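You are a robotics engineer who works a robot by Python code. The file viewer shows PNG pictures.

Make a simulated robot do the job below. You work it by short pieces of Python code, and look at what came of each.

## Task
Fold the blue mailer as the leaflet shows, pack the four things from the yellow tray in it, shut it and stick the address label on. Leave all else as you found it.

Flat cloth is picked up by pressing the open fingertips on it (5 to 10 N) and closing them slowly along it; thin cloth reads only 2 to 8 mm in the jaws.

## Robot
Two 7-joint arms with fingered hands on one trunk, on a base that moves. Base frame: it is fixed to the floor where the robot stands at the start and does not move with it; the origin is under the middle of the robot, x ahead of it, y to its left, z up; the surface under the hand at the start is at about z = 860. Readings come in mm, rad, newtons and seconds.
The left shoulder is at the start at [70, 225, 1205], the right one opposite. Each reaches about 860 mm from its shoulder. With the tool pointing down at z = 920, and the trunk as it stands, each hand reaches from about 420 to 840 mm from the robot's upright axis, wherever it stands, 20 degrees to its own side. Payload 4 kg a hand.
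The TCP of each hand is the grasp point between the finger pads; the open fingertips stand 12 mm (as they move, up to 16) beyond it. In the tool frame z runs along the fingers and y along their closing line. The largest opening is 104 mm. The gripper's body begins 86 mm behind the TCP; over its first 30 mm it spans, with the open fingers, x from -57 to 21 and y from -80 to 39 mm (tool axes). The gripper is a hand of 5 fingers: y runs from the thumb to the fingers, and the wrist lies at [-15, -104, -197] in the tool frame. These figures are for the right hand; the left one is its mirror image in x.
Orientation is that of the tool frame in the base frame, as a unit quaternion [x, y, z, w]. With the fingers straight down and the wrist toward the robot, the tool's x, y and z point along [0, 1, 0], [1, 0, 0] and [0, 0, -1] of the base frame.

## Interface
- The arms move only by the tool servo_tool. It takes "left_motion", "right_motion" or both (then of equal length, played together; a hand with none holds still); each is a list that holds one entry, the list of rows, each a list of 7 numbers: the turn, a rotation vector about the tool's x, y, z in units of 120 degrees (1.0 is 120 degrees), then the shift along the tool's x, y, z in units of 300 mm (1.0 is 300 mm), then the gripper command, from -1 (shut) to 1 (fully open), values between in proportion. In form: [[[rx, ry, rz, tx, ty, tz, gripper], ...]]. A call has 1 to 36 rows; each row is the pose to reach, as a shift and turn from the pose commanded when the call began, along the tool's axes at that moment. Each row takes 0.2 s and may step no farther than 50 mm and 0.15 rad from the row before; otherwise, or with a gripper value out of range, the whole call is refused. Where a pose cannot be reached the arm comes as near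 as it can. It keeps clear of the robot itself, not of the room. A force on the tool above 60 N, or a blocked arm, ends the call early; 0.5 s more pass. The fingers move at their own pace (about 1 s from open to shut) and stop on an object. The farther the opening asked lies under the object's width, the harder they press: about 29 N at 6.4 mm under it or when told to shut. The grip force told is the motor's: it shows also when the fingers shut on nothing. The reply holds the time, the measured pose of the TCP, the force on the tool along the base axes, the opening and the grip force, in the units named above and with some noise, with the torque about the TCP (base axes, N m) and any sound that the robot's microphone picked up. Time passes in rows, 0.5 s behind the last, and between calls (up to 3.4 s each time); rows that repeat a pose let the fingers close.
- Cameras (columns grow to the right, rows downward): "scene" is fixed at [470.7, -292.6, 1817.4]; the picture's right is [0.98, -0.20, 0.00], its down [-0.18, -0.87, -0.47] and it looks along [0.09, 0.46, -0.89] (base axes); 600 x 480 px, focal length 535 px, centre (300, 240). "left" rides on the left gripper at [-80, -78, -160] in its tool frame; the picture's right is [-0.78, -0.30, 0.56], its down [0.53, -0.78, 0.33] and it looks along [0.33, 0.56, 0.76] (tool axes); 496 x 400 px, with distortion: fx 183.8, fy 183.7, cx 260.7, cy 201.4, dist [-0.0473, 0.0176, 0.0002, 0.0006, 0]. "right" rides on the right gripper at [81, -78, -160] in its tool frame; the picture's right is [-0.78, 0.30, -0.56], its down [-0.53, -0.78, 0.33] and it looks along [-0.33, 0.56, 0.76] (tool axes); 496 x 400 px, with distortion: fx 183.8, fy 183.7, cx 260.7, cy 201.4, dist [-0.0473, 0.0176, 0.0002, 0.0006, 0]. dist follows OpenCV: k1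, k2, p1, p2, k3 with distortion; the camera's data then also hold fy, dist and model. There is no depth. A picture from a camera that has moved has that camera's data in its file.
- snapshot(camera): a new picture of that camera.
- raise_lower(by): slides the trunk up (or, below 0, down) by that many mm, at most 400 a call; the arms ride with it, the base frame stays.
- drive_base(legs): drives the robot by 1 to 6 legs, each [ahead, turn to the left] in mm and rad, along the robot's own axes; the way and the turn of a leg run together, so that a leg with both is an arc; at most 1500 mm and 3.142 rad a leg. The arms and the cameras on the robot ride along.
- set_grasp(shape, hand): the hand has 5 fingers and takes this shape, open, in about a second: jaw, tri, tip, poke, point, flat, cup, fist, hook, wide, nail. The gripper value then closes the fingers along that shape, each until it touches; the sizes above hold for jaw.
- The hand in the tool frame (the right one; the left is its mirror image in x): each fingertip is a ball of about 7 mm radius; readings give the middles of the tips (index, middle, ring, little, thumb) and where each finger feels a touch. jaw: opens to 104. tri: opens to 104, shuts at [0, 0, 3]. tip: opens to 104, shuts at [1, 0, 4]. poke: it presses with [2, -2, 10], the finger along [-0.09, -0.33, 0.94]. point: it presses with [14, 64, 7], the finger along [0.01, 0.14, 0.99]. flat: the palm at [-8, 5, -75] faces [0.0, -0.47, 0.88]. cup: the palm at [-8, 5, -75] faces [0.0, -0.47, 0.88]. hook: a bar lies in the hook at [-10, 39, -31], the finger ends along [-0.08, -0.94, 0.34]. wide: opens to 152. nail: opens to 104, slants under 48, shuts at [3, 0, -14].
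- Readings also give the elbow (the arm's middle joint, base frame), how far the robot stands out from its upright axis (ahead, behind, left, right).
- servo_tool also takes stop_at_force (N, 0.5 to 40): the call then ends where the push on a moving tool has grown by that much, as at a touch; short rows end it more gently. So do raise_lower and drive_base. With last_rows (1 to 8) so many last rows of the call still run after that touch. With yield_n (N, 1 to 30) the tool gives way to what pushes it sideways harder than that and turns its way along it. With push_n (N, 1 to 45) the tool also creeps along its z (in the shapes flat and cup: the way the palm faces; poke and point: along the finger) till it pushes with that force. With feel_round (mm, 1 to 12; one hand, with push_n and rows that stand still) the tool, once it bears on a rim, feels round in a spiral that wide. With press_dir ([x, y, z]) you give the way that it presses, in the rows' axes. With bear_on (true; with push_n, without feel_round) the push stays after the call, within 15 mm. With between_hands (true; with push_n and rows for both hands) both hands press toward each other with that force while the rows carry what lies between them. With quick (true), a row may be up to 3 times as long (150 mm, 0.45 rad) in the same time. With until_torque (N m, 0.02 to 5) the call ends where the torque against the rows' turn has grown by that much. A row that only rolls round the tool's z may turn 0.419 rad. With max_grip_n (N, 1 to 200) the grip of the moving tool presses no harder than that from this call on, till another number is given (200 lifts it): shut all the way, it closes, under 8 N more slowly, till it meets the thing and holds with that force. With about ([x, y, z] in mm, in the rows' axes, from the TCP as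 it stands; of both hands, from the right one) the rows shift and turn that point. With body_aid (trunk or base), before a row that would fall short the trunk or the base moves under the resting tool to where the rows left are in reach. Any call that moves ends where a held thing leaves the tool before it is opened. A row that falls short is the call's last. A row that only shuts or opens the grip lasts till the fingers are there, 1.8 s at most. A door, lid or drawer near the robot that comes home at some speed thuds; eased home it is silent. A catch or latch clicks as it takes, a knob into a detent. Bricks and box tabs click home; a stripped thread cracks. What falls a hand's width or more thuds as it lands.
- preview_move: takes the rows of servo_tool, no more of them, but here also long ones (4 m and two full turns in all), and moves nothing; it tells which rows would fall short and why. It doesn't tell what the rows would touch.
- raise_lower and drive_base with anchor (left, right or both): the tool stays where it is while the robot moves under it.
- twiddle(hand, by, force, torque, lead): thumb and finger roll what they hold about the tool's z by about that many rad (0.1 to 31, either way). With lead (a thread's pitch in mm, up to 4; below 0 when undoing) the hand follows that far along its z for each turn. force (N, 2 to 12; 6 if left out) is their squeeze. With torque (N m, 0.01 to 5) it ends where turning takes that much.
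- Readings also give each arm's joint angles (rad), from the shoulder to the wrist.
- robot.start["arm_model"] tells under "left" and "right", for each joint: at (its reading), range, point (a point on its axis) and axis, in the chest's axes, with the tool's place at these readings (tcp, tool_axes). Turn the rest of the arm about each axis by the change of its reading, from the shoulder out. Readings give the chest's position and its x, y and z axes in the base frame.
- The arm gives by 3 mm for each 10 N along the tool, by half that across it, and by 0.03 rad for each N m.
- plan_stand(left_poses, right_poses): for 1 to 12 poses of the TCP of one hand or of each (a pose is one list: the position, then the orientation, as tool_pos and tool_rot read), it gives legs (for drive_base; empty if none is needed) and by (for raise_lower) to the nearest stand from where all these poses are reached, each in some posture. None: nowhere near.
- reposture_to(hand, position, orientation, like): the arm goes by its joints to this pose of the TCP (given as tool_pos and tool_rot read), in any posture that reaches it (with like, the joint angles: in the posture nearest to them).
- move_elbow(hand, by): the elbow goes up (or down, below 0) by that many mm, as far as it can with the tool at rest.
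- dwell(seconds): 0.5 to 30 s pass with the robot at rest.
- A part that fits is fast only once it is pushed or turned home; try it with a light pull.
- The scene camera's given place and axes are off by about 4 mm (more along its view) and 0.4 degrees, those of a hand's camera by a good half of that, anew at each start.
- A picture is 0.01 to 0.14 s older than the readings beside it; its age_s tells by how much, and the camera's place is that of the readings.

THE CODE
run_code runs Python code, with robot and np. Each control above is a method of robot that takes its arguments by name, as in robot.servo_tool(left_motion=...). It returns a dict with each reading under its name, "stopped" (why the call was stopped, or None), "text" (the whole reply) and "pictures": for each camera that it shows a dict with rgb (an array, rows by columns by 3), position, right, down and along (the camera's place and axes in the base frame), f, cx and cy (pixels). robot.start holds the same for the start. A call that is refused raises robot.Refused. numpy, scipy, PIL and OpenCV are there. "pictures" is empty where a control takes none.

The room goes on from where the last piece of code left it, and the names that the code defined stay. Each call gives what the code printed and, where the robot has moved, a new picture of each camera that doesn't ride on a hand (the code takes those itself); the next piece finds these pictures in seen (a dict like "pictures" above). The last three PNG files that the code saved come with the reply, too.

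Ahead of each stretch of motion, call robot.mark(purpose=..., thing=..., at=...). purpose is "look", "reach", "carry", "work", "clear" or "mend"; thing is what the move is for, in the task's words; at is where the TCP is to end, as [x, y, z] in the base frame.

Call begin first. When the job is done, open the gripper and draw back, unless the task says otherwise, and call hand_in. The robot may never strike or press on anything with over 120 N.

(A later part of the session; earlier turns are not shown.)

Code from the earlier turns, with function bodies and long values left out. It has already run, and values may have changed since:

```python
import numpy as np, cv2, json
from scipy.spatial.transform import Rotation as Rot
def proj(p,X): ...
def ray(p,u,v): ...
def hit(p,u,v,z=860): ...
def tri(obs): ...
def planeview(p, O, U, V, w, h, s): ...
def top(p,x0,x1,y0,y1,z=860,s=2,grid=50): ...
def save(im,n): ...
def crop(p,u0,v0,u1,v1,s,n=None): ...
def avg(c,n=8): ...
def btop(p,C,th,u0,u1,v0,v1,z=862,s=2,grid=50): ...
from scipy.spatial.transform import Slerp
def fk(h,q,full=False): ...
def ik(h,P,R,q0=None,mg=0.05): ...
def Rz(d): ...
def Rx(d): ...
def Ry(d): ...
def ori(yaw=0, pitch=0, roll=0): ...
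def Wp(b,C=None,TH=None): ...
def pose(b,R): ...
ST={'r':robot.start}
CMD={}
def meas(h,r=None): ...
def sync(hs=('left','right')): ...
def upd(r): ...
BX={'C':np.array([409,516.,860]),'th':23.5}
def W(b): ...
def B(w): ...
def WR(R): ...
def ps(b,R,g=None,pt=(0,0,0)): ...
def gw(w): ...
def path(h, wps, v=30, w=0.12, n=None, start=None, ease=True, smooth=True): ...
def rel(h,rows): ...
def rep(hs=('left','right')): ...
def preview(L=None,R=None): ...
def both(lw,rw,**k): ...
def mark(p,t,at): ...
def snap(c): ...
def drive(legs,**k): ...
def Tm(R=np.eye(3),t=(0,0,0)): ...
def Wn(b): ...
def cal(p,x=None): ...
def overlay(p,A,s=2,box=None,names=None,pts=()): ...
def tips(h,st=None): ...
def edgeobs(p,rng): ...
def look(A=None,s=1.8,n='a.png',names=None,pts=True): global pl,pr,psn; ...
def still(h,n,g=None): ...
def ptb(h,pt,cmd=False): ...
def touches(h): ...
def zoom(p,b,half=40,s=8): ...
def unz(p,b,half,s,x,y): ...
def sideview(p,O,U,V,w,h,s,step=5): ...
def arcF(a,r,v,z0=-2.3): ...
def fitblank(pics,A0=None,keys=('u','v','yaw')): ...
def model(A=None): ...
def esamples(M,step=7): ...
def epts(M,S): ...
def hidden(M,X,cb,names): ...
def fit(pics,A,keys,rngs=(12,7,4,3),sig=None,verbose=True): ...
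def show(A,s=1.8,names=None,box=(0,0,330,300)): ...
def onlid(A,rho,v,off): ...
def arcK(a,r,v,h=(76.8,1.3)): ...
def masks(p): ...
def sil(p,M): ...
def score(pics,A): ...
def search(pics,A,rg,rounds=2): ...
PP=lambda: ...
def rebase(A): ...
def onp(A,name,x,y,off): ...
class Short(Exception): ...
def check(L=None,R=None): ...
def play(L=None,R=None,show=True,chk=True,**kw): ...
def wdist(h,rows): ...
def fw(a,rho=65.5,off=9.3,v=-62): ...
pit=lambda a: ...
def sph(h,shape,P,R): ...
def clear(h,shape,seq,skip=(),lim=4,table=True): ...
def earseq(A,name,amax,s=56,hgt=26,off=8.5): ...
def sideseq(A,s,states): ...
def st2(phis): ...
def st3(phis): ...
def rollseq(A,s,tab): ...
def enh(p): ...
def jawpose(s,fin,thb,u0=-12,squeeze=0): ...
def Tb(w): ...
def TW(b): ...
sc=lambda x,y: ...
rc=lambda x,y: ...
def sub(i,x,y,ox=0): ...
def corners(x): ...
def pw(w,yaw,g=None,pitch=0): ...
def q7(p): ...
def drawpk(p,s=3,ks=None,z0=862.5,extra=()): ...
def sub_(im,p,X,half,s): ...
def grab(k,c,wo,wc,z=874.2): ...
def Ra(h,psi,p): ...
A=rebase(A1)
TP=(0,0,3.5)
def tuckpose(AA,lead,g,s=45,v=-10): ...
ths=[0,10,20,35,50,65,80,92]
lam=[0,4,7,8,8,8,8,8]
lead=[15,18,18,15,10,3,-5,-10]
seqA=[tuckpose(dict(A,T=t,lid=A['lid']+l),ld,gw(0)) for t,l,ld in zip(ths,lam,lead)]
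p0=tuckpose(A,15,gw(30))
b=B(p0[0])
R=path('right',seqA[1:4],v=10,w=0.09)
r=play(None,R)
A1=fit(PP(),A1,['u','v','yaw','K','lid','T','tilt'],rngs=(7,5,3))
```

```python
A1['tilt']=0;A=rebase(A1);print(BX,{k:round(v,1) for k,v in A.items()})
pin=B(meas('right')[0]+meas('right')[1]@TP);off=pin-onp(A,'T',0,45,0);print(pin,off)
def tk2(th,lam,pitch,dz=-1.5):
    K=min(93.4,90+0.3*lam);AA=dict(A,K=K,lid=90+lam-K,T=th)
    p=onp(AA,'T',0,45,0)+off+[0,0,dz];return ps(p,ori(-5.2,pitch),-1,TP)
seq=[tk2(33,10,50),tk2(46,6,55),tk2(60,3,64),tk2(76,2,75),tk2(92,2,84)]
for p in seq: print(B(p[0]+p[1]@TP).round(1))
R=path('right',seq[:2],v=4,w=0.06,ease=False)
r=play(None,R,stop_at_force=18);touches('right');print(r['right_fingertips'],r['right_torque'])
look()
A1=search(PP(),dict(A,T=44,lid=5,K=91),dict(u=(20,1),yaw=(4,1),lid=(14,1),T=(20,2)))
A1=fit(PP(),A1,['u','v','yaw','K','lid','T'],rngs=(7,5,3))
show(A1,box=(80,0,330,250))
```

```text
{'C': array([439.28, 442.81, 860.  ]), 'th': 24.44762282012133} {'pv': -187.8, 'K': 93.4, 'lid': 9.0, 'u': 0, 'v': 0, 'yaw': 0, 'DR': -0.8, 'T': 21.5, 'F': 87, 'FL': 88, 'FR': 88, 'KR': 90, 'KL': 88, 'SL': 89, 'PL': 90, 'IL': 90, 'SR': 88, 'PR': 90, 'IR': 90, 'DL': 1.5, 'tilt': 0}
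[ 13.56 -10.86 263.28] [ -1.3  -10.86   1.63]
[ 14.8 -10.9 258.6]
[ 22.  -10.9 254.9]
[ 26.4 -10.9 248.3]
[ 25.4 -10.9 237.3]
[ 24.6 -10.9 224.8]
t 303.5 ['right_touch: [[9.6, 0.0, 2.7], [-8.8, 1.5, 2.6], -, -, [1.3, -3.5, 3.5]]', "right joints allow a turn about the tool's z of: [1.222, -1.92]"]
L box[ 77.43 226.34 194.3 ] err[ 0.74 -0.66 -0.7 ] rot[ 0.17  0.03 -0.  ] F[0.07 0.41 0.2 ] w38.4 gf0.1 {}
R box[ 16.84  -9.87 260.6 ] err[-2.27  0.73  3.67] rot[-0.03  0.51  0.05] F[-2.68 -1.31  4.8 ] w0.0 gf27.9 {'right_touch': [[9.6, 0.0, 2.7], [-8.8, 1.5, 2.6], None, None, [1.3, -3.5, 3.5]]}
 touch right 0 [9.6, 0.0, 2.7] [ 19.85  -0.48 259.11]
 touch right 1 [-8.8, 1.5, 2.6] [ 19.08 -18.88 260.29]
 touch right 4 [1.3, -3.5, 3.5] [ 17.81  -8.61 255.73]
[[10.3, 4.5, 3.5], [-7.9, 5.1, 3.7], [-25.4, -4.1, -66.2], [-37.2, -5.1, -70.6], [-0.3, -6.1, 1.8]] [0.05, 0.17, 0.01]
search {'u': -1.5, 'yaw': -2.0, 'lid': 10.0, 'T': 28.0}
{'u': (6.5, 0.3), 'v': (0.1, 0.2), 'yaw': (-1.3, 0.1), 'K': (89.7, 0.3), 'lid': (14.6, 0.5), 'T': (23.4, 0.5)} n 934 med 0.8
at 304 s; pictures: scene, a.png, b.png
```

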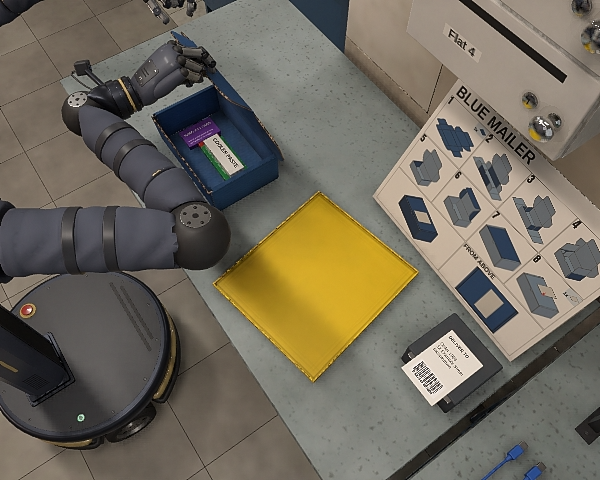

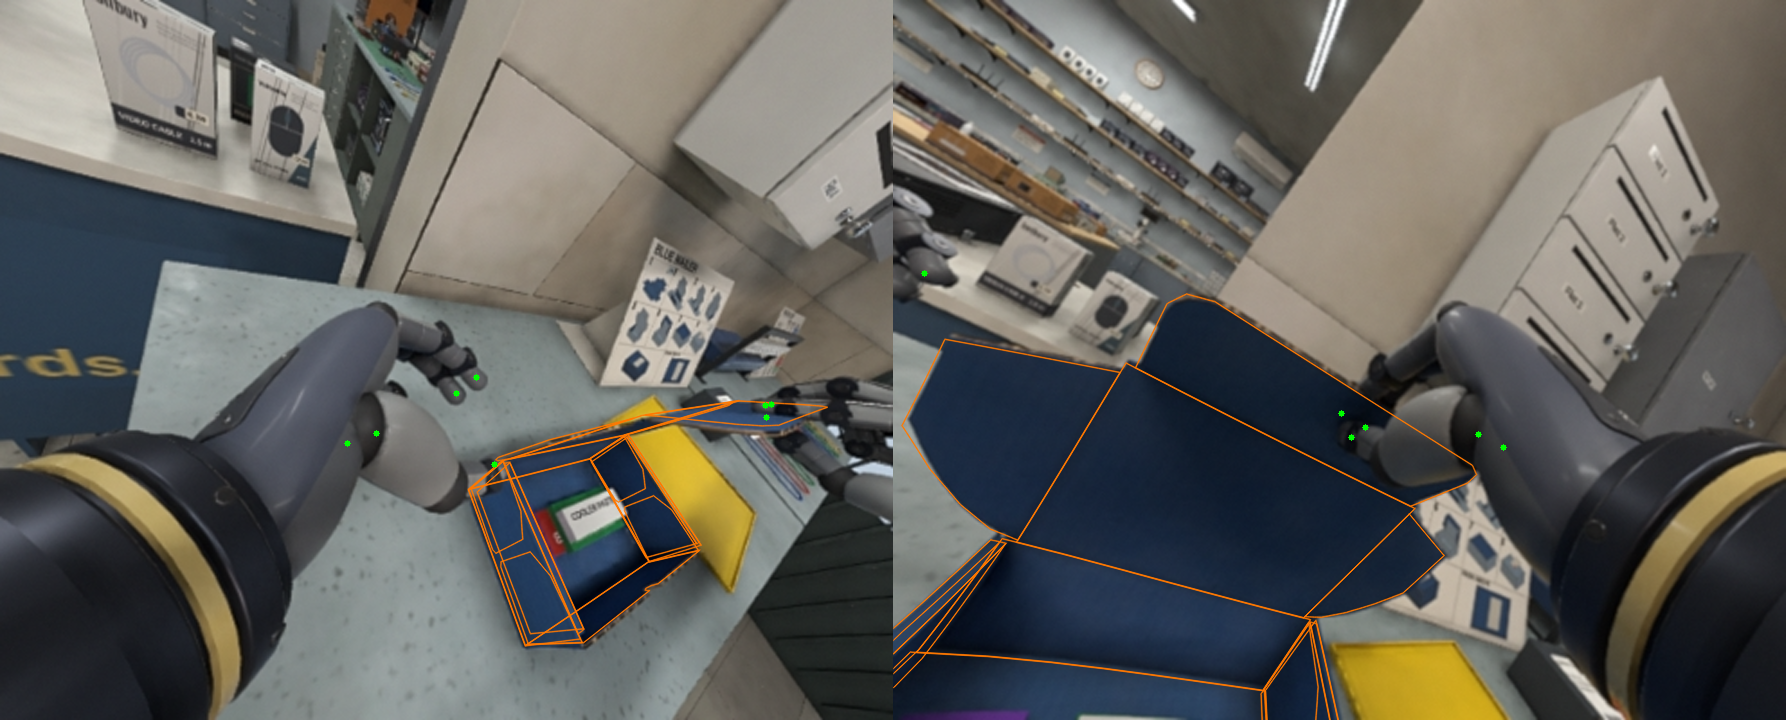

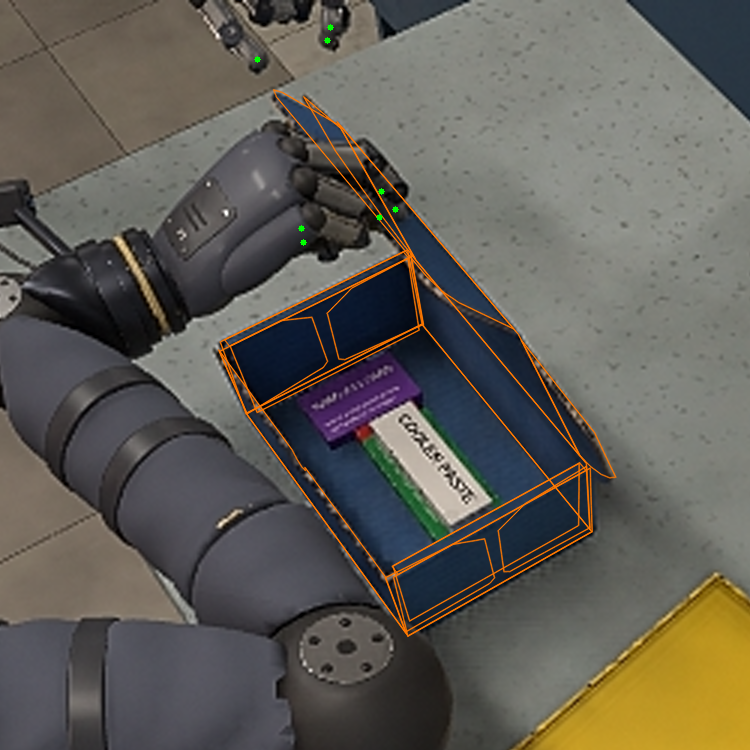

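```python
A1=fit(PP(),dict(A1,K=92,lid=11,u=8),['u','v','yaw','K','lid','T'],rngs=(5,3),sig={'K':1})
A=rebase(A1);pin=B(meas('right')[0]+meas('right')[1]@TP);print(pin,onp(A,'T',0,45,0),BX)
Hh=onp(A,'lid',0,0,0);dv=pin-Hh;r0=np.hypot(dv[0],dv[2]);a0=np.degrees(np.arctan2(-dv[0],dv[2]));print(Hh,r0,a0)
yw=19.22-BX['th']
def pol(r,a,pitch,H=None):
    H=Hh if H is None else H
    return ps([H[0]-r*np.sin(np.radians(a)),pin[1],H[2]+r*np.cos(np.radians(a))],ori(yw,pitch),-1,TP)
cp=B(CMD['right'][0]+CMD['right'][1]@TP)-Hh;print('cmd',np.hypot(cp[0],cp[2]),np.degrees(np.arctan2(-cp[0],cp[2])))
R=path('right',[pol(r0-7,a0-1,45),pol(r0-9,a0-6,41),pol(r0-11,a0-11,40)],v=5,w=0.07,ease=False)
r=play(None,R,stop_at_force=18);touches('right');print(r['right_fingertips'],r['right_torque'])
look()
A1=search(PP(),dict(A,T=36,lid=2,K=89),dict(u=(20,1),yaw=(4,1),lid=(14,1),T=(20,2)))
A1=fit(PP(),A1,['u','v','yaw','K','lid','T'],rngs=(7,5,3))
show(A1,box=(80,0,330,250))
```

```text
{'u': (6.8, 0.3), 'v': (-0.2, 0.2), 'yaw': (-1.1, 0.1), 'K': (89.6, 0.4), 'lid': (14.8, 0.5), 'T': (22.8, 0.5)} n 958 med 0.8
[ 13.05  -9.64 258.59] [ 12.7   -0.   259.01] {'C': array([445.6 , 445.46, 860.  ]), 'th': 23.313752106698733}
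[77.32  0.   78.25] 191.45619906116735 19.61523313425191
cmd 187.2371684242117 19.333970744444557
t 305.8 ['right_touch: [[9.2, 0.1, 4.0], [-11.1, 1.9, 1.9], -, -, [-0.3, -1.5, 3.4]]', "right joints allow a turn about the tool's z of: [1.222, -4.538]"]
L box[ 65.7  227.73 196.2 ] err[ 0.36 -0.81  1.2 ] rot[ 0.17  0.03 -0.  ] F[ 0.63 -0.05  0.9 ] w38.4 gf0.0 {}
R box[ 43.99  -9.88 268.9 ] err[-4.06 -0.4   9.55] rot[-0.51  0.34  0.08] F[-1.58 -0.63 11.5 ] w0.0 gf27.3 {'right_touch': [[9.2, 0.1, 4.0], [-11.1, 1.9, 1.9], None, None, [-0.3, -1.5, 3.4]]}
 touch right 0 [9.2, 0.1, 4.0] [ 47.29  -0.86 265.97]
 touch right 1 [-11.1, 1.9, 1.9] [ 45.9  -21.13 268.63]
 touch right 4 [-0.3, -1.5, 3.4] [ 45.03 -10.23 265.34]
[[9.8, 3.8, 4.4], [-9.0, 5.5, 2.8], [-25.4, -4.1, -66.2], [-37.2, -5.1, -70.6], [-0.3, -6.1, 1.8]] [0.02, 0.04, 0.02]
search {'u': 0.0, 'yaw': -1.0, 'lid': 6.0, 'T': 24.0}
{'u': (-1.1, 0.3), 'v': (0.5, 0.2), 'yaw': (-0.3, 0.1), 'K': (87.2, 0.3), 'lid': (8.1, 0.5), 'T': (22.5, 0.6)} n 898 med 0.52
at 306 s; pictures: scene, a.png, b.png
```

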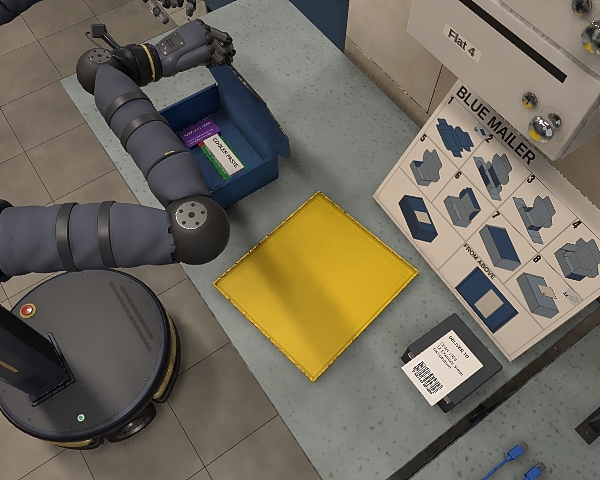

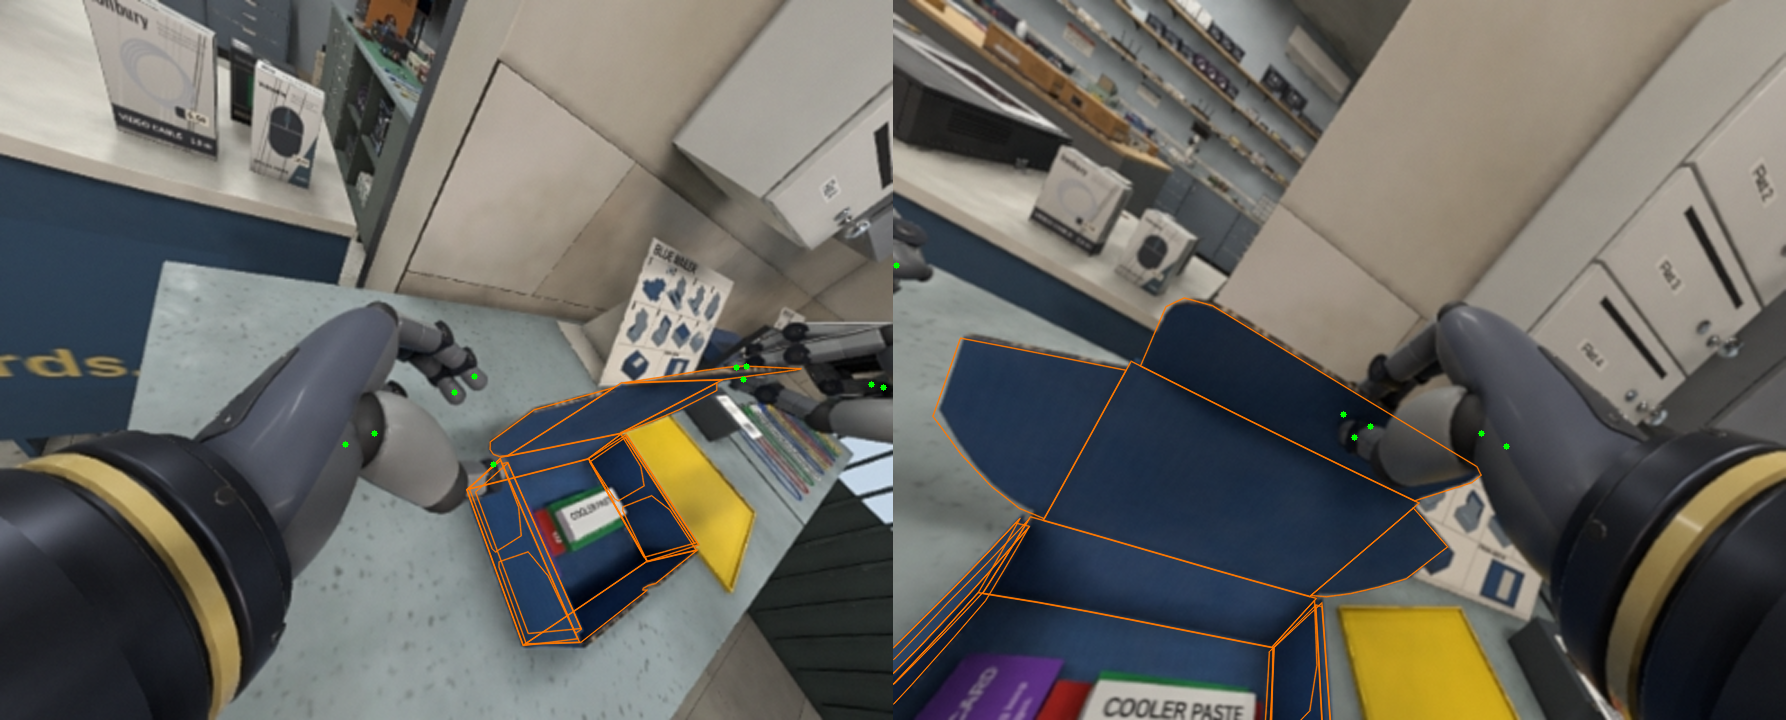

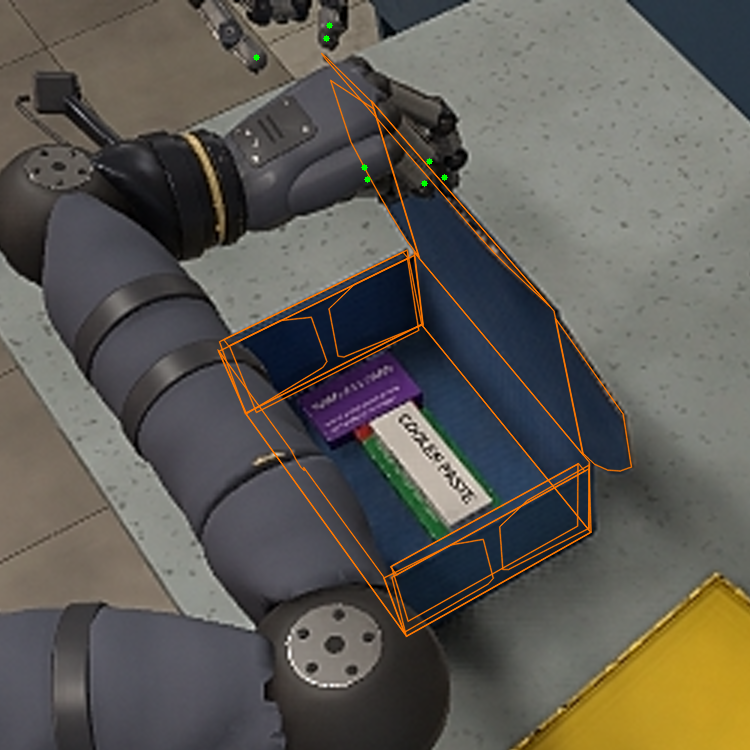

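```python
A=rebase(A1);yw=19.22-BX['th']
pin=B(meas('right')[0]+meas('right')[1]@TP)
def tk3(th,lam,pitch,ex):
    AA=dict(A,K=88,lid=2+lam,T=th);p=onp(AA,'T',0,45,0);p[1]=pin[1]
    return ps(p+[ex*0.35,0,-ex],ori(yw,pitch),-1,TP)
print(pin,onp(A,'T',0,45,0),B(CMD['right'][0]+CMD['right'][1]@TP))
seq=[tk3(36,3,50,8),tk3(50,3,61,6),tk3(65,3,70,5),tk3(80,3,79,5),tk3(93,3,86,5)]
for p in seq: print(B(p[0]+p[1]@TP).round(1))
R=path('right',seq[:3],v=4,w=0.07,ease=False)
r=play(None,R,stop_at_force=12);touches('right');print(r['right_fingertips'],r['right_torque'])
look()
A1=search(PP(),dict(A,T=60,lid=5,K=88),dict(u=(12,1),yaw=(4,1),lid=(14,1),T=(24,2)))
A1=fit(PP(),A1,['u','v','yaw','K','lid','T'],rngs=(7,5,3))
show(A1,box=(80,0,330,250))
```

```text
[ 47.38 -10.2  266.24] [ 46.05  -0.   267.07] [ 51.41  -9.8  256.67]
[ 46.1 -10.2 254.7]
[ 37.8 -10.2 248.8]
[ 31.7 -10.2 239.6]
[ 28.7 -10.2 228.2]
[ 28.6 -10.2 218. ]
t 308.0 ['right_touch: [[8.8, -0.4, 3.4], [-9.1, 1.0, 2.9], -, -, [1.3, -2.4, 1.6]]', "right joints allow a turn about the tool's z of: [1.745, -2.269]"]
L box[ 65.86 227.59 196.  ] err[ 0.77 -0.87  1.  ] rot[ 0.17  0.03 -0.  ] F[-0.32  0.03  0.7 ] w38.4 gf0.0 {}
R box[ 25.11  -9.09 248.3 ] err[-3.29  0.9   7.55] rot[-0.65  0.54  0.44] F[-2.01 -0.89  9.6 ] w0.0 gf28.0 {'right_touch': [[8.8, -0.4, 3.4], [-9.1, 1.0, 2.9], None, None, [1.3, -2.4, 1.6]]}
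 touch right 0 [8.8, -0.4, 3.4] [ 28.7   -0.47 246.89]
 touch right 1 [-9.1, 1.0, 2.9] [ 27.63 -18.35 248.19]
 touch right 4 [1.3, -2.4, 1.6] [ 25.9   -7.8  245.52]
[[8.8, 4.1, 4.8], [-9.0, 5.5, 2.8], [-25.4, -4.1, -66.2], [-37.2, -5.1, -70.6], [-0.3, -6.1, 1.8]] [0.05, -0.07, 0.04]
search {'u': -1.0, 'yaw': 0.0, 'lid': 6.5, 'T': 60.0}
{'u': (-0.1, 0.2), 'v': (0.7, 0.3), 'yaw': (0.4, 0.1), 'K': (87.4, 0.4), 'lid': (7.2, 0.5), 'T': (61.1, 0.6)} n 857 med 0.47
at 308 s; pictures: scene, a.png, b.png
```

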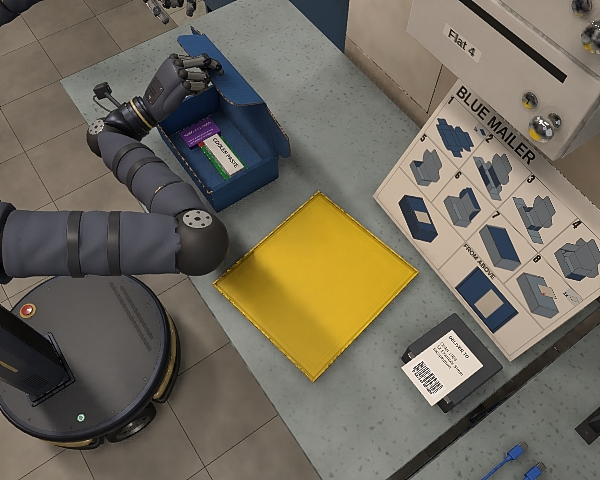

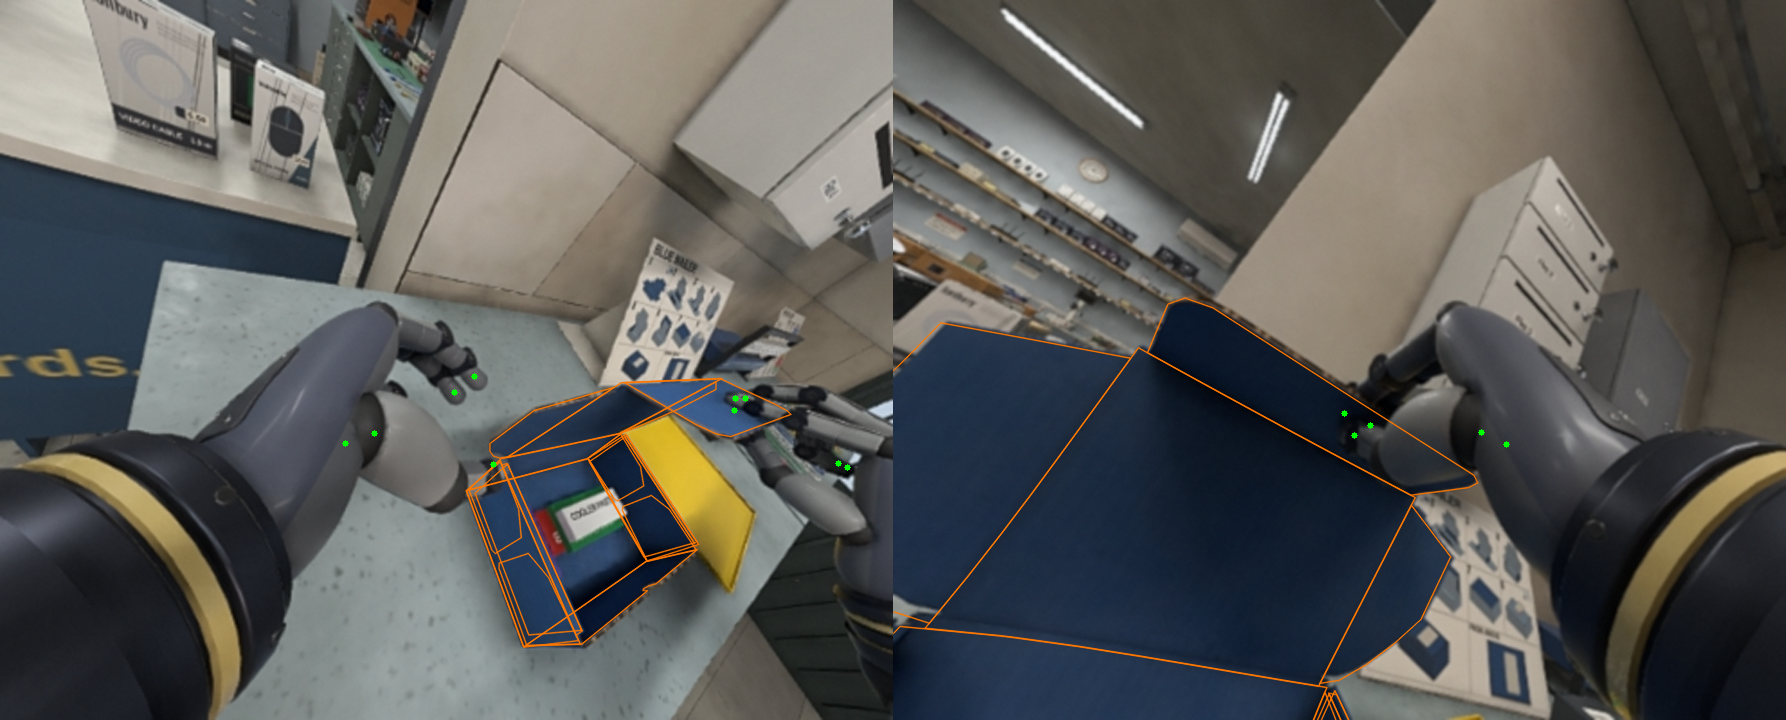

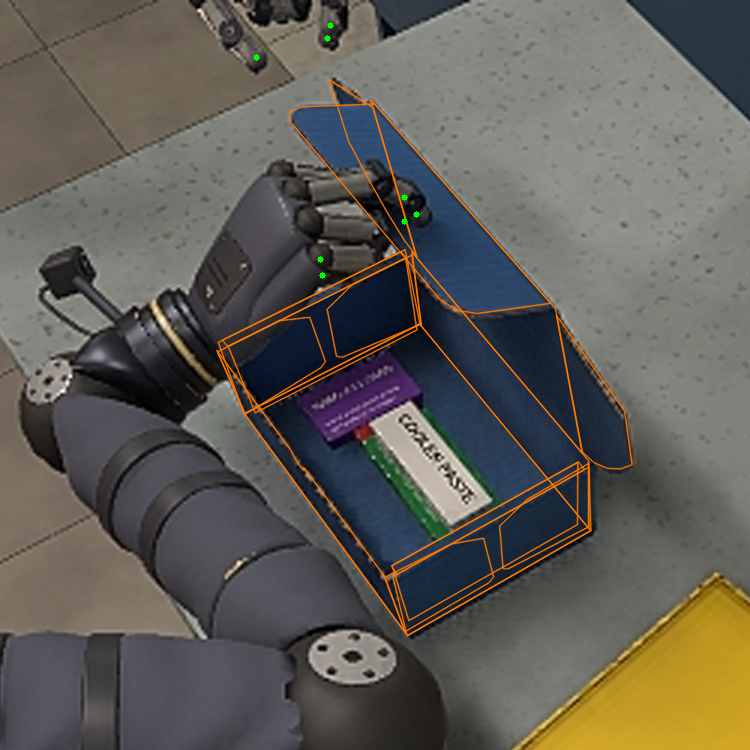

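```python
A.update(T=A1['T'])
seq=[tk3(80,3,81,7.5),tk3(97,3,92,7.5)]
R=path('right',seq,v=4.5,w=0.07,ease=False);R+=[R[-1]]*2
r=play(None,R,stop_at_force=10);touches('right');print(r['right_fingertips'],r['right_torque'])
look()
A1=search(PP(),dict(A,T=95,lid=5,K=88),dict(u=(12,1),yaw=(4,1),lid=(14,1),T=(24,2)))
A1=fit(PP(),A1,['u','v','yaw','K','lid','T'],rngs=(7,5,3))
show(A1,box=(80,0,330,250));print(r['right_joint angles'])
```

```text
t 310.0 ['left_mean force: [-0.12, -0.34, -0.24]', 'right_mean force: [-0.28, -1.54, 8.55]', 'right_touch: [[9.3, -0.6, 5.3], [-6.1, -0.3, 5.8], -, -, [1.0, -3.8, 2.1]]', "right joints allow a turn about the tool's z of: [2.269, -3.491]"]
L box[ 65.05 226.95 196.6 ] err[-0.04 -1.5   1.6 ] rot[ 0.17  0.03 -0.  ] F[-0.43 -0.25 -0.1 ] w38.4 gf0.0 {}
R box[ 24.03  -9.83 219.3 ] err[-2.44  0.15  7.04] rot[-0.8   0.07  0.4 ] F[-2.24 -1.44  7.8 ] w0.0 gf28.5 {'right_touch': [[9.3, -0.6, 5.3], [-6.1, -0.3, 5.8], None, None, [1.0, -3.8, 2.1]]}
 touch right 0 [9.3, -0.6, 5.3] [ 29.94  -0.89 219.02]
 touch right 1 [-6.1, -0.3, 5.8] [ 29.44 -16.29 219.24]
 touch right 4 [1.0, -3.8, 2.1] [ 26.38  -8.95 215.61]
[[8.8, 4.1, 4.8], [-7.5, 4.4, 2.5], [-25.4, -4.1, -66.2], [-37.2, -5.1, -70.6], [0.8, -8.3, 2.0]] [0.14, -0.16, 0.03]
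search {'u': 0.5, 'yaw': 0.5, 'lid': 6.5, 'T': 99.0}
{'u': (-0.5, 0.2), 'v': (0.9, 0.3), 'yaw': (0.5, 0.1), 'K': (87.5, 0.5), 'lid': (6.4, 0.8), 'T': (100.7, 0.9)} n 714 med 0.6
[1.072, 0.527, -1.801, 1.887, -1.253, -1.758, 1.799]
at 310 s; pictures: scene, a.png, b.png
```

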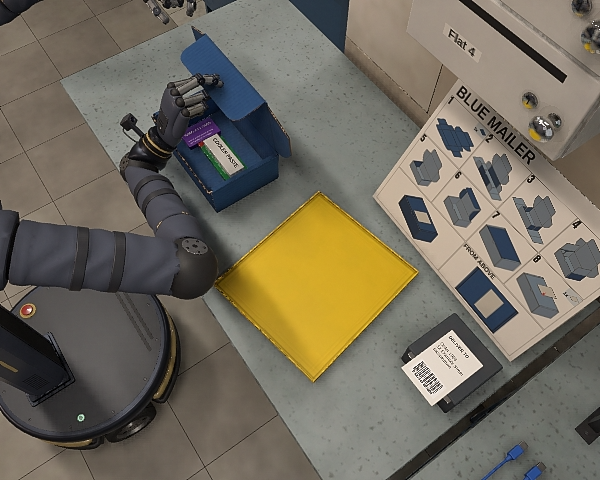

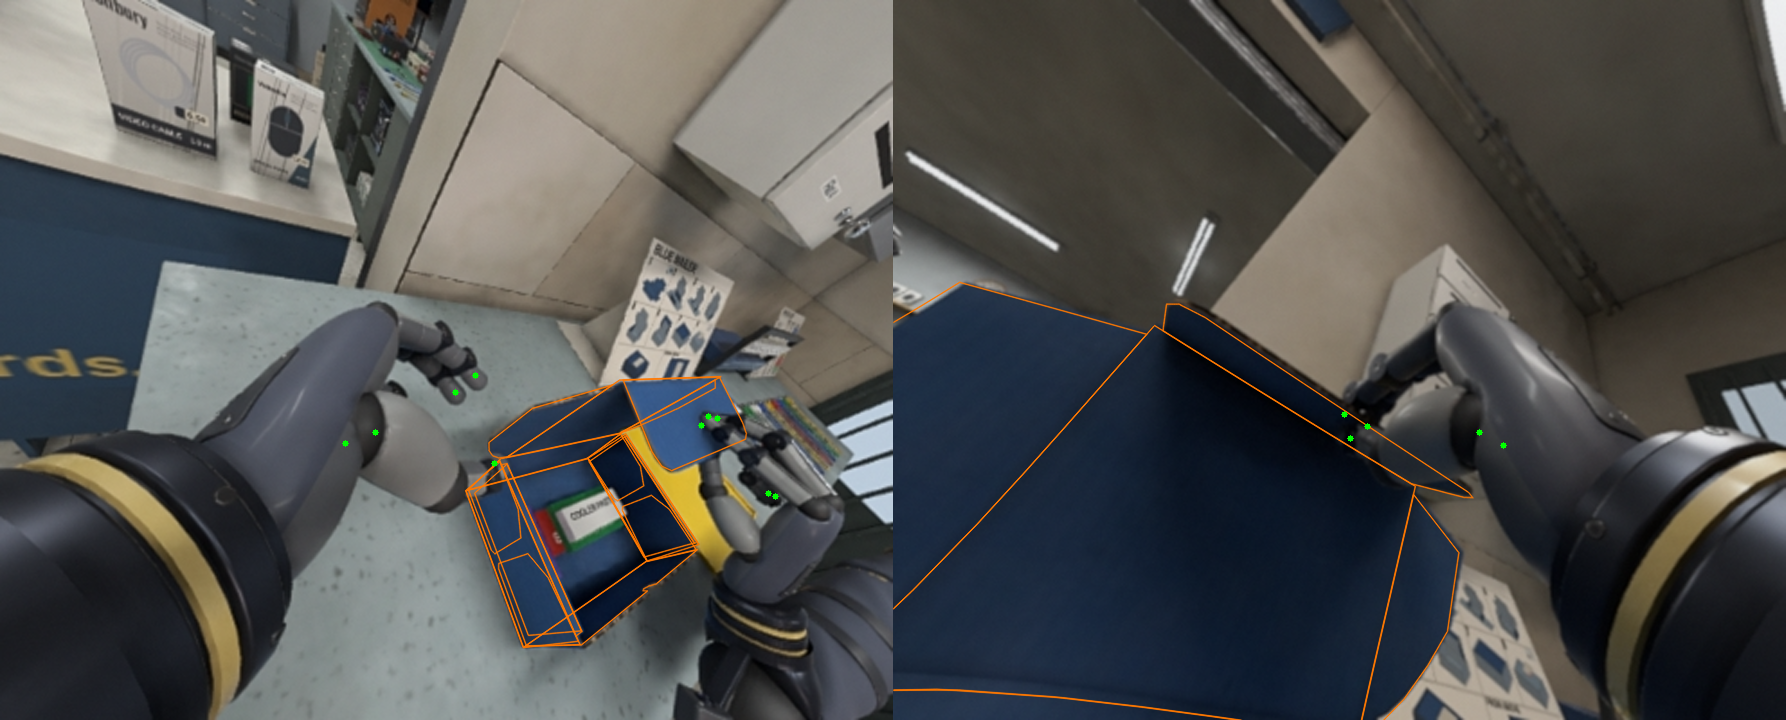

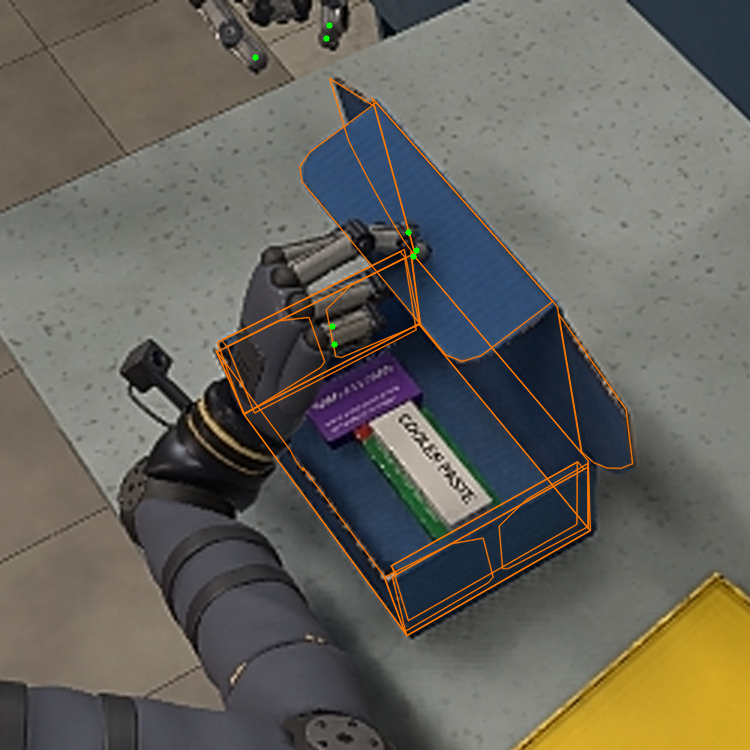

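```python
A=rebase(A1);yw=19.22-BX['th']
def flap(h,AA,hh,s,p,lead,g,back=0,inw=0,dz=0):
    nm='DL' if h=='left' else 'DR';T=model(AA)[nm][0];sg=1 if h=='left' else -1
    H=sg*T[:3,0];S=T[:3,1];N=T[:3,2];pin=onp(AA,nm,sg*hh,s,0)
    p_,l=np.radians([p,lead]);bk=S*np.cos(p_)+H*np.sin(p_)
    z=-(np.cos(l)*bk+np.sin(l)*N);y=-np.cos(l)*N+np.sin(l)*bk
    Rb=np.stack([np.cross(y,z),y,z],1)
    return ps(pin+back*bk+[0,-sg*inw,-dz],Rb,g,TP)
Ar=dict(A,K=86,lid=1,T=72)
pL=flap('left',Ar,106,44,25,8,gw(40),back=62);pR=flap('right',Ar,106,44,25,8,gw(40),back=62)
print(B(pL[0]),B(pR[0]))
mark('clear','tuck flap',W([-50,-20,250]))
R=path('right',[ps([27,-10,228],ori(yw,88),gw(14)),ps([24,-10,246],ori(yw,80),gw(44))],v=7,w=0.08,ease=False)
play(None,R,show=False)
mark('reach','right and left dust flap',pR[0])
Rm=Slerp([0,1],Rot.from_matrix([ori(yw,76),WR(np.eye(3)).T@pR[1]]))
R=path('right',[ps([-35,-12,258],ori(yw,76),gw(44)),ps([-60,-110,250],Rm(0.3).as_matrix()),ps([-35,-215,230],Rm(0.7).as_matrix()),ps([40,-225,216],Rm(0.95).as_matrix()),pR],v=30,w=0.13)
L=path('left',[pL],n=len(R))
print(len(R),wdist('right',R))
r=play(L,R);print(r['right_joint angles'],r['left_joint angles'])
look()
A1=search(PP(),Ar,dict(T=(16,2),lid=(10,1),u=(6,1),yaw=(3,1)))
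A1=fit(PP(),A1,['u','v','yaw','K','lid','T','DL','DR'],rngs=(7,5,3))
show(A1,box=(80,0,380,250))
```

```text
[ 85.92 212.28 211.72] [  90.2  -212.33  211.49]
18 [339. 317. 290. 259. 233. 214. 205. 211. 226. 248. 276. 308. 345. 384. 424. 456. 478. 491.]
PREVIEW: ['right hand would fall short: row 5, 6, 7, 8, 9, 10, 11, 12, 13, 14, 15 (row 5: joint 4 at its end (1 is at the shoulder); short by 6.0 mm and 0.035 rad; another posture of the arm reaches the last pose; with body_aid the robot looks for a place from which the rows are in reach)']
Traceback (most recent call last):
  File "code92", line 20, in <module>
    r=play(L,R);print(r['right_joint angles'],r['left_joint angles'])
  File "code37", line 16, in play
    if chk and not check(L,R): raise Short('not moved')
                               ^^^^^^^^^^^^^^^^^^^^^^^^
Short: not moved
at 311 s; pictures: scene
```

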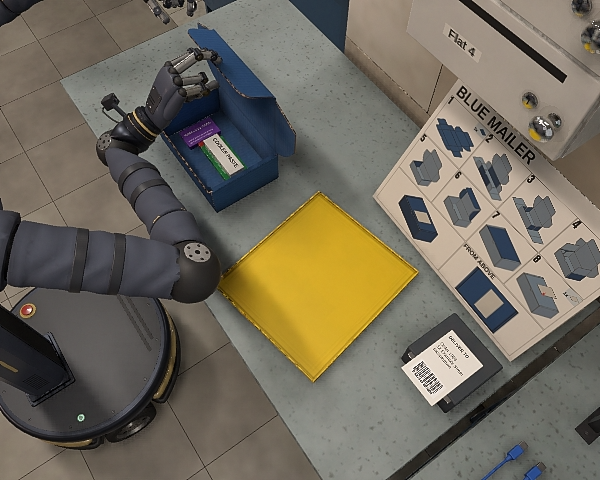

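```python
R=path('right',[ps([-12,-40,254],ori(yw,78),gw(44)),ps([-8,-150,252],Rm(0.05).as_matrix()),ps([25,-228,240],Rm(0.35).as_matrix()),ps([72,-232,222],Rm(0.8).as_matrix()),pR],v=30,w=0.13)
L=path('left',[pL],n=len(R))
print(len(R),wdist('right',R))
r=play(L,R);print(r['right_joint angles'],r['left_joint angles'])
look()
A1=search(PP(),Ar,dict(T=(16,2),lid=(10,1),u=(6,1),yaw=(3,1)))
A1=fit(PP(),A1,['u','v','yaw','K','lid','T','DL','DR'],rngs=(7,5,3))
show(A1,box=(80,0,380,250))
```

```text
19 [338. 318. 298. 285. 277. 275. 273. 280. 293. 310. 328. 346. 368. 392. 416. 441. 464. 482. 491.]
t 316.1 ["left joints allow a turn about the tool's z of: [2.443, -2.793]", "right joints allow a turn about the tool's z of: [0.175, -1.571]"]
L box[ 86.66 211.34 210.3 ] err[ 0.74 -0.94 -1.42] rot[-0.   -0.04 -0.22] F[ 0.01 -0.22 -0.2 ] w38.4 gf0.0 {}
R box[  89.4  -210.95  212.8 ] err[-0.8   1.38  1.31] rot[0.19 0.3  0.16] F[-0.96 -0.46 -0.2 ] w39.0 gf0.3 {}
[2.086, 1.077, -2.529, 1.527, 0.457, 0.475, 2.496] [0.637, 0.728, -0.443, 1.796, 1.199, -0.81, 1.063]
search {'T': 61.0, 'lid': 2.5, 'u': 2.0, 'yaw': 0.0}
{'u': (1.4, 0.2), 'v': (0.8, 0.3), 'yaw': (-0.5, 0.1), 'K': (89.3, 0.5), 'lid': (-3.7, 0.7), 'T': (67.4, 0.5), 'DL': (2.9, 1.0), 'DR': (-0.3, 1.0)} n 1169 med 0.74
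at 316 s; pictures: scene, a.png, b.png
```

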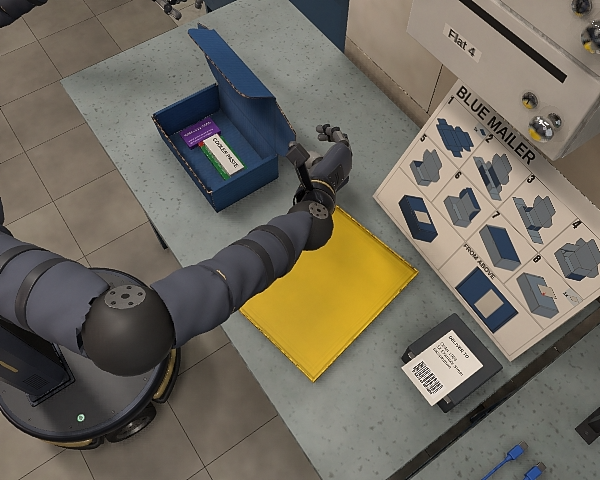

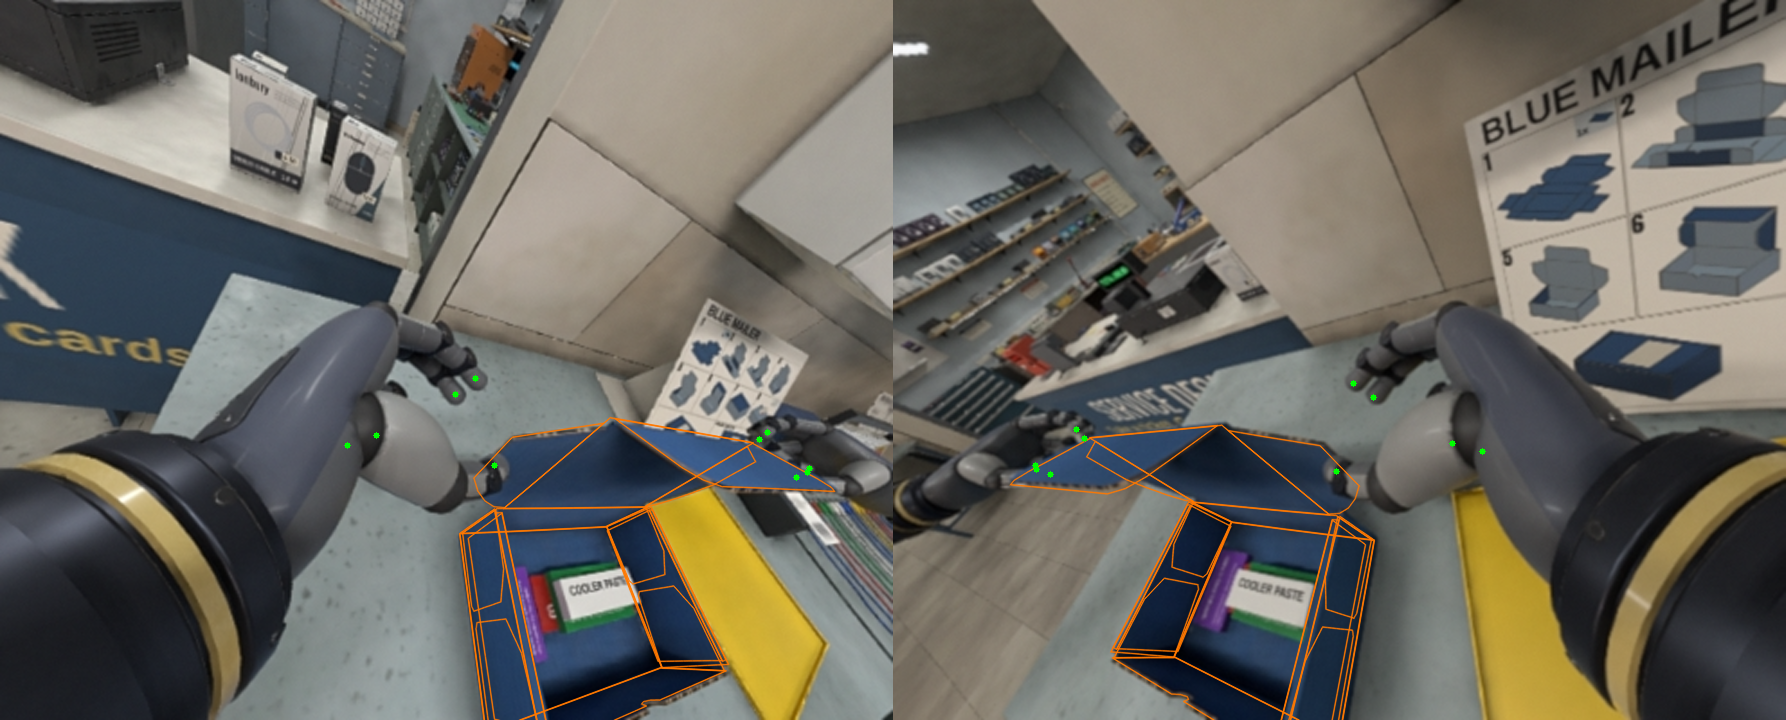

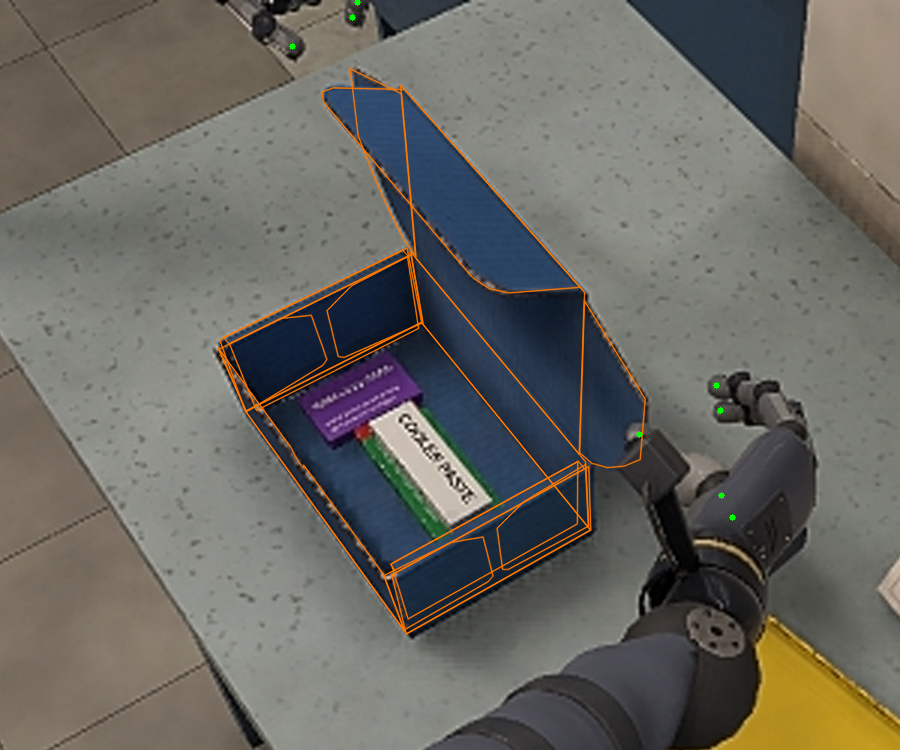

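```python
A1.update(K=87.5,lid=-1.6,DL=1,DR=0.5);A=rebase(A1)
def AB(th,lam,du=0):
    K=min(92,87.5+0.25*(lam+4));return dict(A,K=K,lid=90+lam-K,DL=th,DR=th,u=du)
# th, lid lean, p, lead, inward extra, du
SB=[(1,-4,25,8,0,0),(8,-4,25,20,1,-4),(25,-3,25,19,2,-14),(45,-2,27,14,3,-26),(62,0,30,2,4,-36),(80,2,33,-14,5,-44),(97,6,37,-29,6,-50),(97,20,45,-29,6,-52),(92,40,57,-26,4,-52)]
def seqB(h,S): return [flap(h,AB(th,lam,du),106,44,p,ld,-1,inw=e) for th,lam,p,ld,e,du in S]
sl,sr=seqB('left',SB),seqB('right',SB)
for a,b in zip(sl,sr): print(B(a[0]).round(),B(a[0]+a[1]@[15,-104,-197]).round(),B(b[0]+b[1]@[-15,-104,-197]).round(),B(b[0]+b[1]@[81,-78,-160]).round())
print(wdist('left',sl),wdist('right',sr))
L,R=both(sl,sr,v=12,w=0.1);print(len(L),check(L,R))
print(ST['r']['right_elbow'],B(ST['r']['right_elbow']),B(ST['r']['left_elbow']))
```

```text
[ 86. 156. 185.] [-42. 324. 257.] [ -42. -324.  257.] [  -5. -254.  328.]
[ 76. 154. 186.] [-103.  272.  248.] [-103. -272.  248.] [ -53. -214.  321.]
[ 51. 149. 187.] [-155.  211.  248.] [-155. -211.  248.] [ -90. -168.  321.]
[ 23. 139. 187.] [-189.  143.  256.] [-189. -143.  256.] [-113. -118.  326.]
[  1. 127. 186.] [-205.  111.  270.] [-205. -111.  270.] [-122.  -98.  335.]
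[-16. 113. 184.] [-215.   93.  283.] [-215.  -93.  283.] [-128.  -94.  343.]
[-31.  99. 181.] [-228.   81.  283.] [-228.  -81.  283.] [-142.  -97.  342.]
[-58.  99. 164.] [-266.   83.  245.] [-266.  -83.  245.] [-186. -100.  312.]
[-83. 105. 132.] [-300.   93.  183.] [-300.  -93.  183.] [-229. -104.  262.]
[435. 377. 337. 328. 327. 327. 325. 307. 307.] [461. 390. 328. 290. 273. 264. 256. 235. 241.]
PREVIEW: ['right hand would fall short: row 24, 25, 26 (row 24: joint 4 at its end (1 is at the shoulder); short by 11.0 mm and 0.035 rad; another posture of the arm reaches the last pose; with body_aid the robot looks for a place from which the rows are in reach)']
28 False
[333.2, -78.4, 1276.3] [-307.88 -440.57  416.3 ] [-302.21  503.33  157.5 ]
at 316 s; pictures: scene
```

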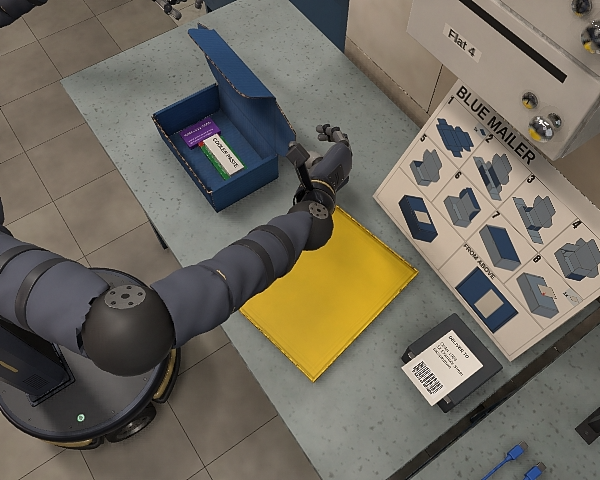

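```python
SB=[(1,-4,25,8,0,0),(8,-4,25,20,1,-2),(25,-3,25,19,2,-7),(45,-2,27,14,3,-12),(62,0,30,2,4,-16),(80,2,33,-14,5,-19),(97,6,37,-29,6,-20),(97,20,45,-29,6,-20),(92,40,57,-26,4,-20)]
sl,sr=seqB('left',SB),seqB('right',SB)
L,R=both(sl,sr,v=12,w=0.1);print(len(L),check(L,R),wdist('right',sr))
if check(L,R):
    mark('reach','right and left dust flap',sr[0][0])
    L,R=both([(sl[0][0],sl[0][1],gw(24))],[(sr[0][0],sr[0][1],gw(24))],v=18)
    L+=[sl[0]]*3;R+=[sr[0]]*3
    r=play(L,R,max_grip_n=22);touches('left');touches('right')
    look(A)
```

```text
27 True [461. 392. 335. 303. 292. 288. 283. 262. 264.]
t 319.6 ['left_mean force: [0.7, -1.75, 1.06]', 'left_touch: [[-3.8, 1.5, 4.0], [13.5, 1.4, 2.1], -, -, [1.0, -1.9, 2.8]]', 'right_mean force: [-0.43, 1.52, -0.06]', 'right_touch: [[7.8, 1.7, 3.2], [-7.7, 1.7, 3.5], -, -, [0.5, -1.3, 3.7]]', "left joints allow a turn about the tool's z of: [0.349, -2.618]", "right joints allow a turn about the tool's z of: [0.175, -2.094]"]
L box[ 89.56 154.16 186.9 ] err[ 3.21 -1.97  1.43] rot[ 0.08  0.03 -0.11] F[-0.08 -3.01  3.4 ] w0.4 gf21.8 {'left_touch': [[-3.8, 1.5, 4.0], [13.5, 1.4, 2.1], None, None, [1.0, -1.9, 2.8]]}
R box[  86.45 -155.4   184.  ] err[ 0.1   0.73 -1.47] rot[ 0.01  0.21 -0.37] F[ 1.2   2.32 -0.3 ] w0.4 gf22.2 {'right_touch': [[7.8, 1.7, 3.2], [-7.7, 1.7, 3.5], None, None, [0.5, -1.3, 3.7]]}
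 touch left 0 [-3.8, 1.5, 4.0] [ 91.81 149.18 188.6 ]
 touch left 1 [13.5, 1.4, 2.1] [ 90.22 158.18 173.79]
 touch left 4 [1.0, -1.9, 2.8] [ 87.95 151.8  184.82]
 touch right 0 [7.8, 1.7, 3.2] [  89.03 -149.49  189.69]
 touch right 1 [-7.7, 1.7, 3.5] [  88.08 -155.74  175.53]
 touch right 4 [0.5, -1.3, 3.7] [  85.66 -151.69  182.89]
at 320 s; pictures: scene, a.png
```

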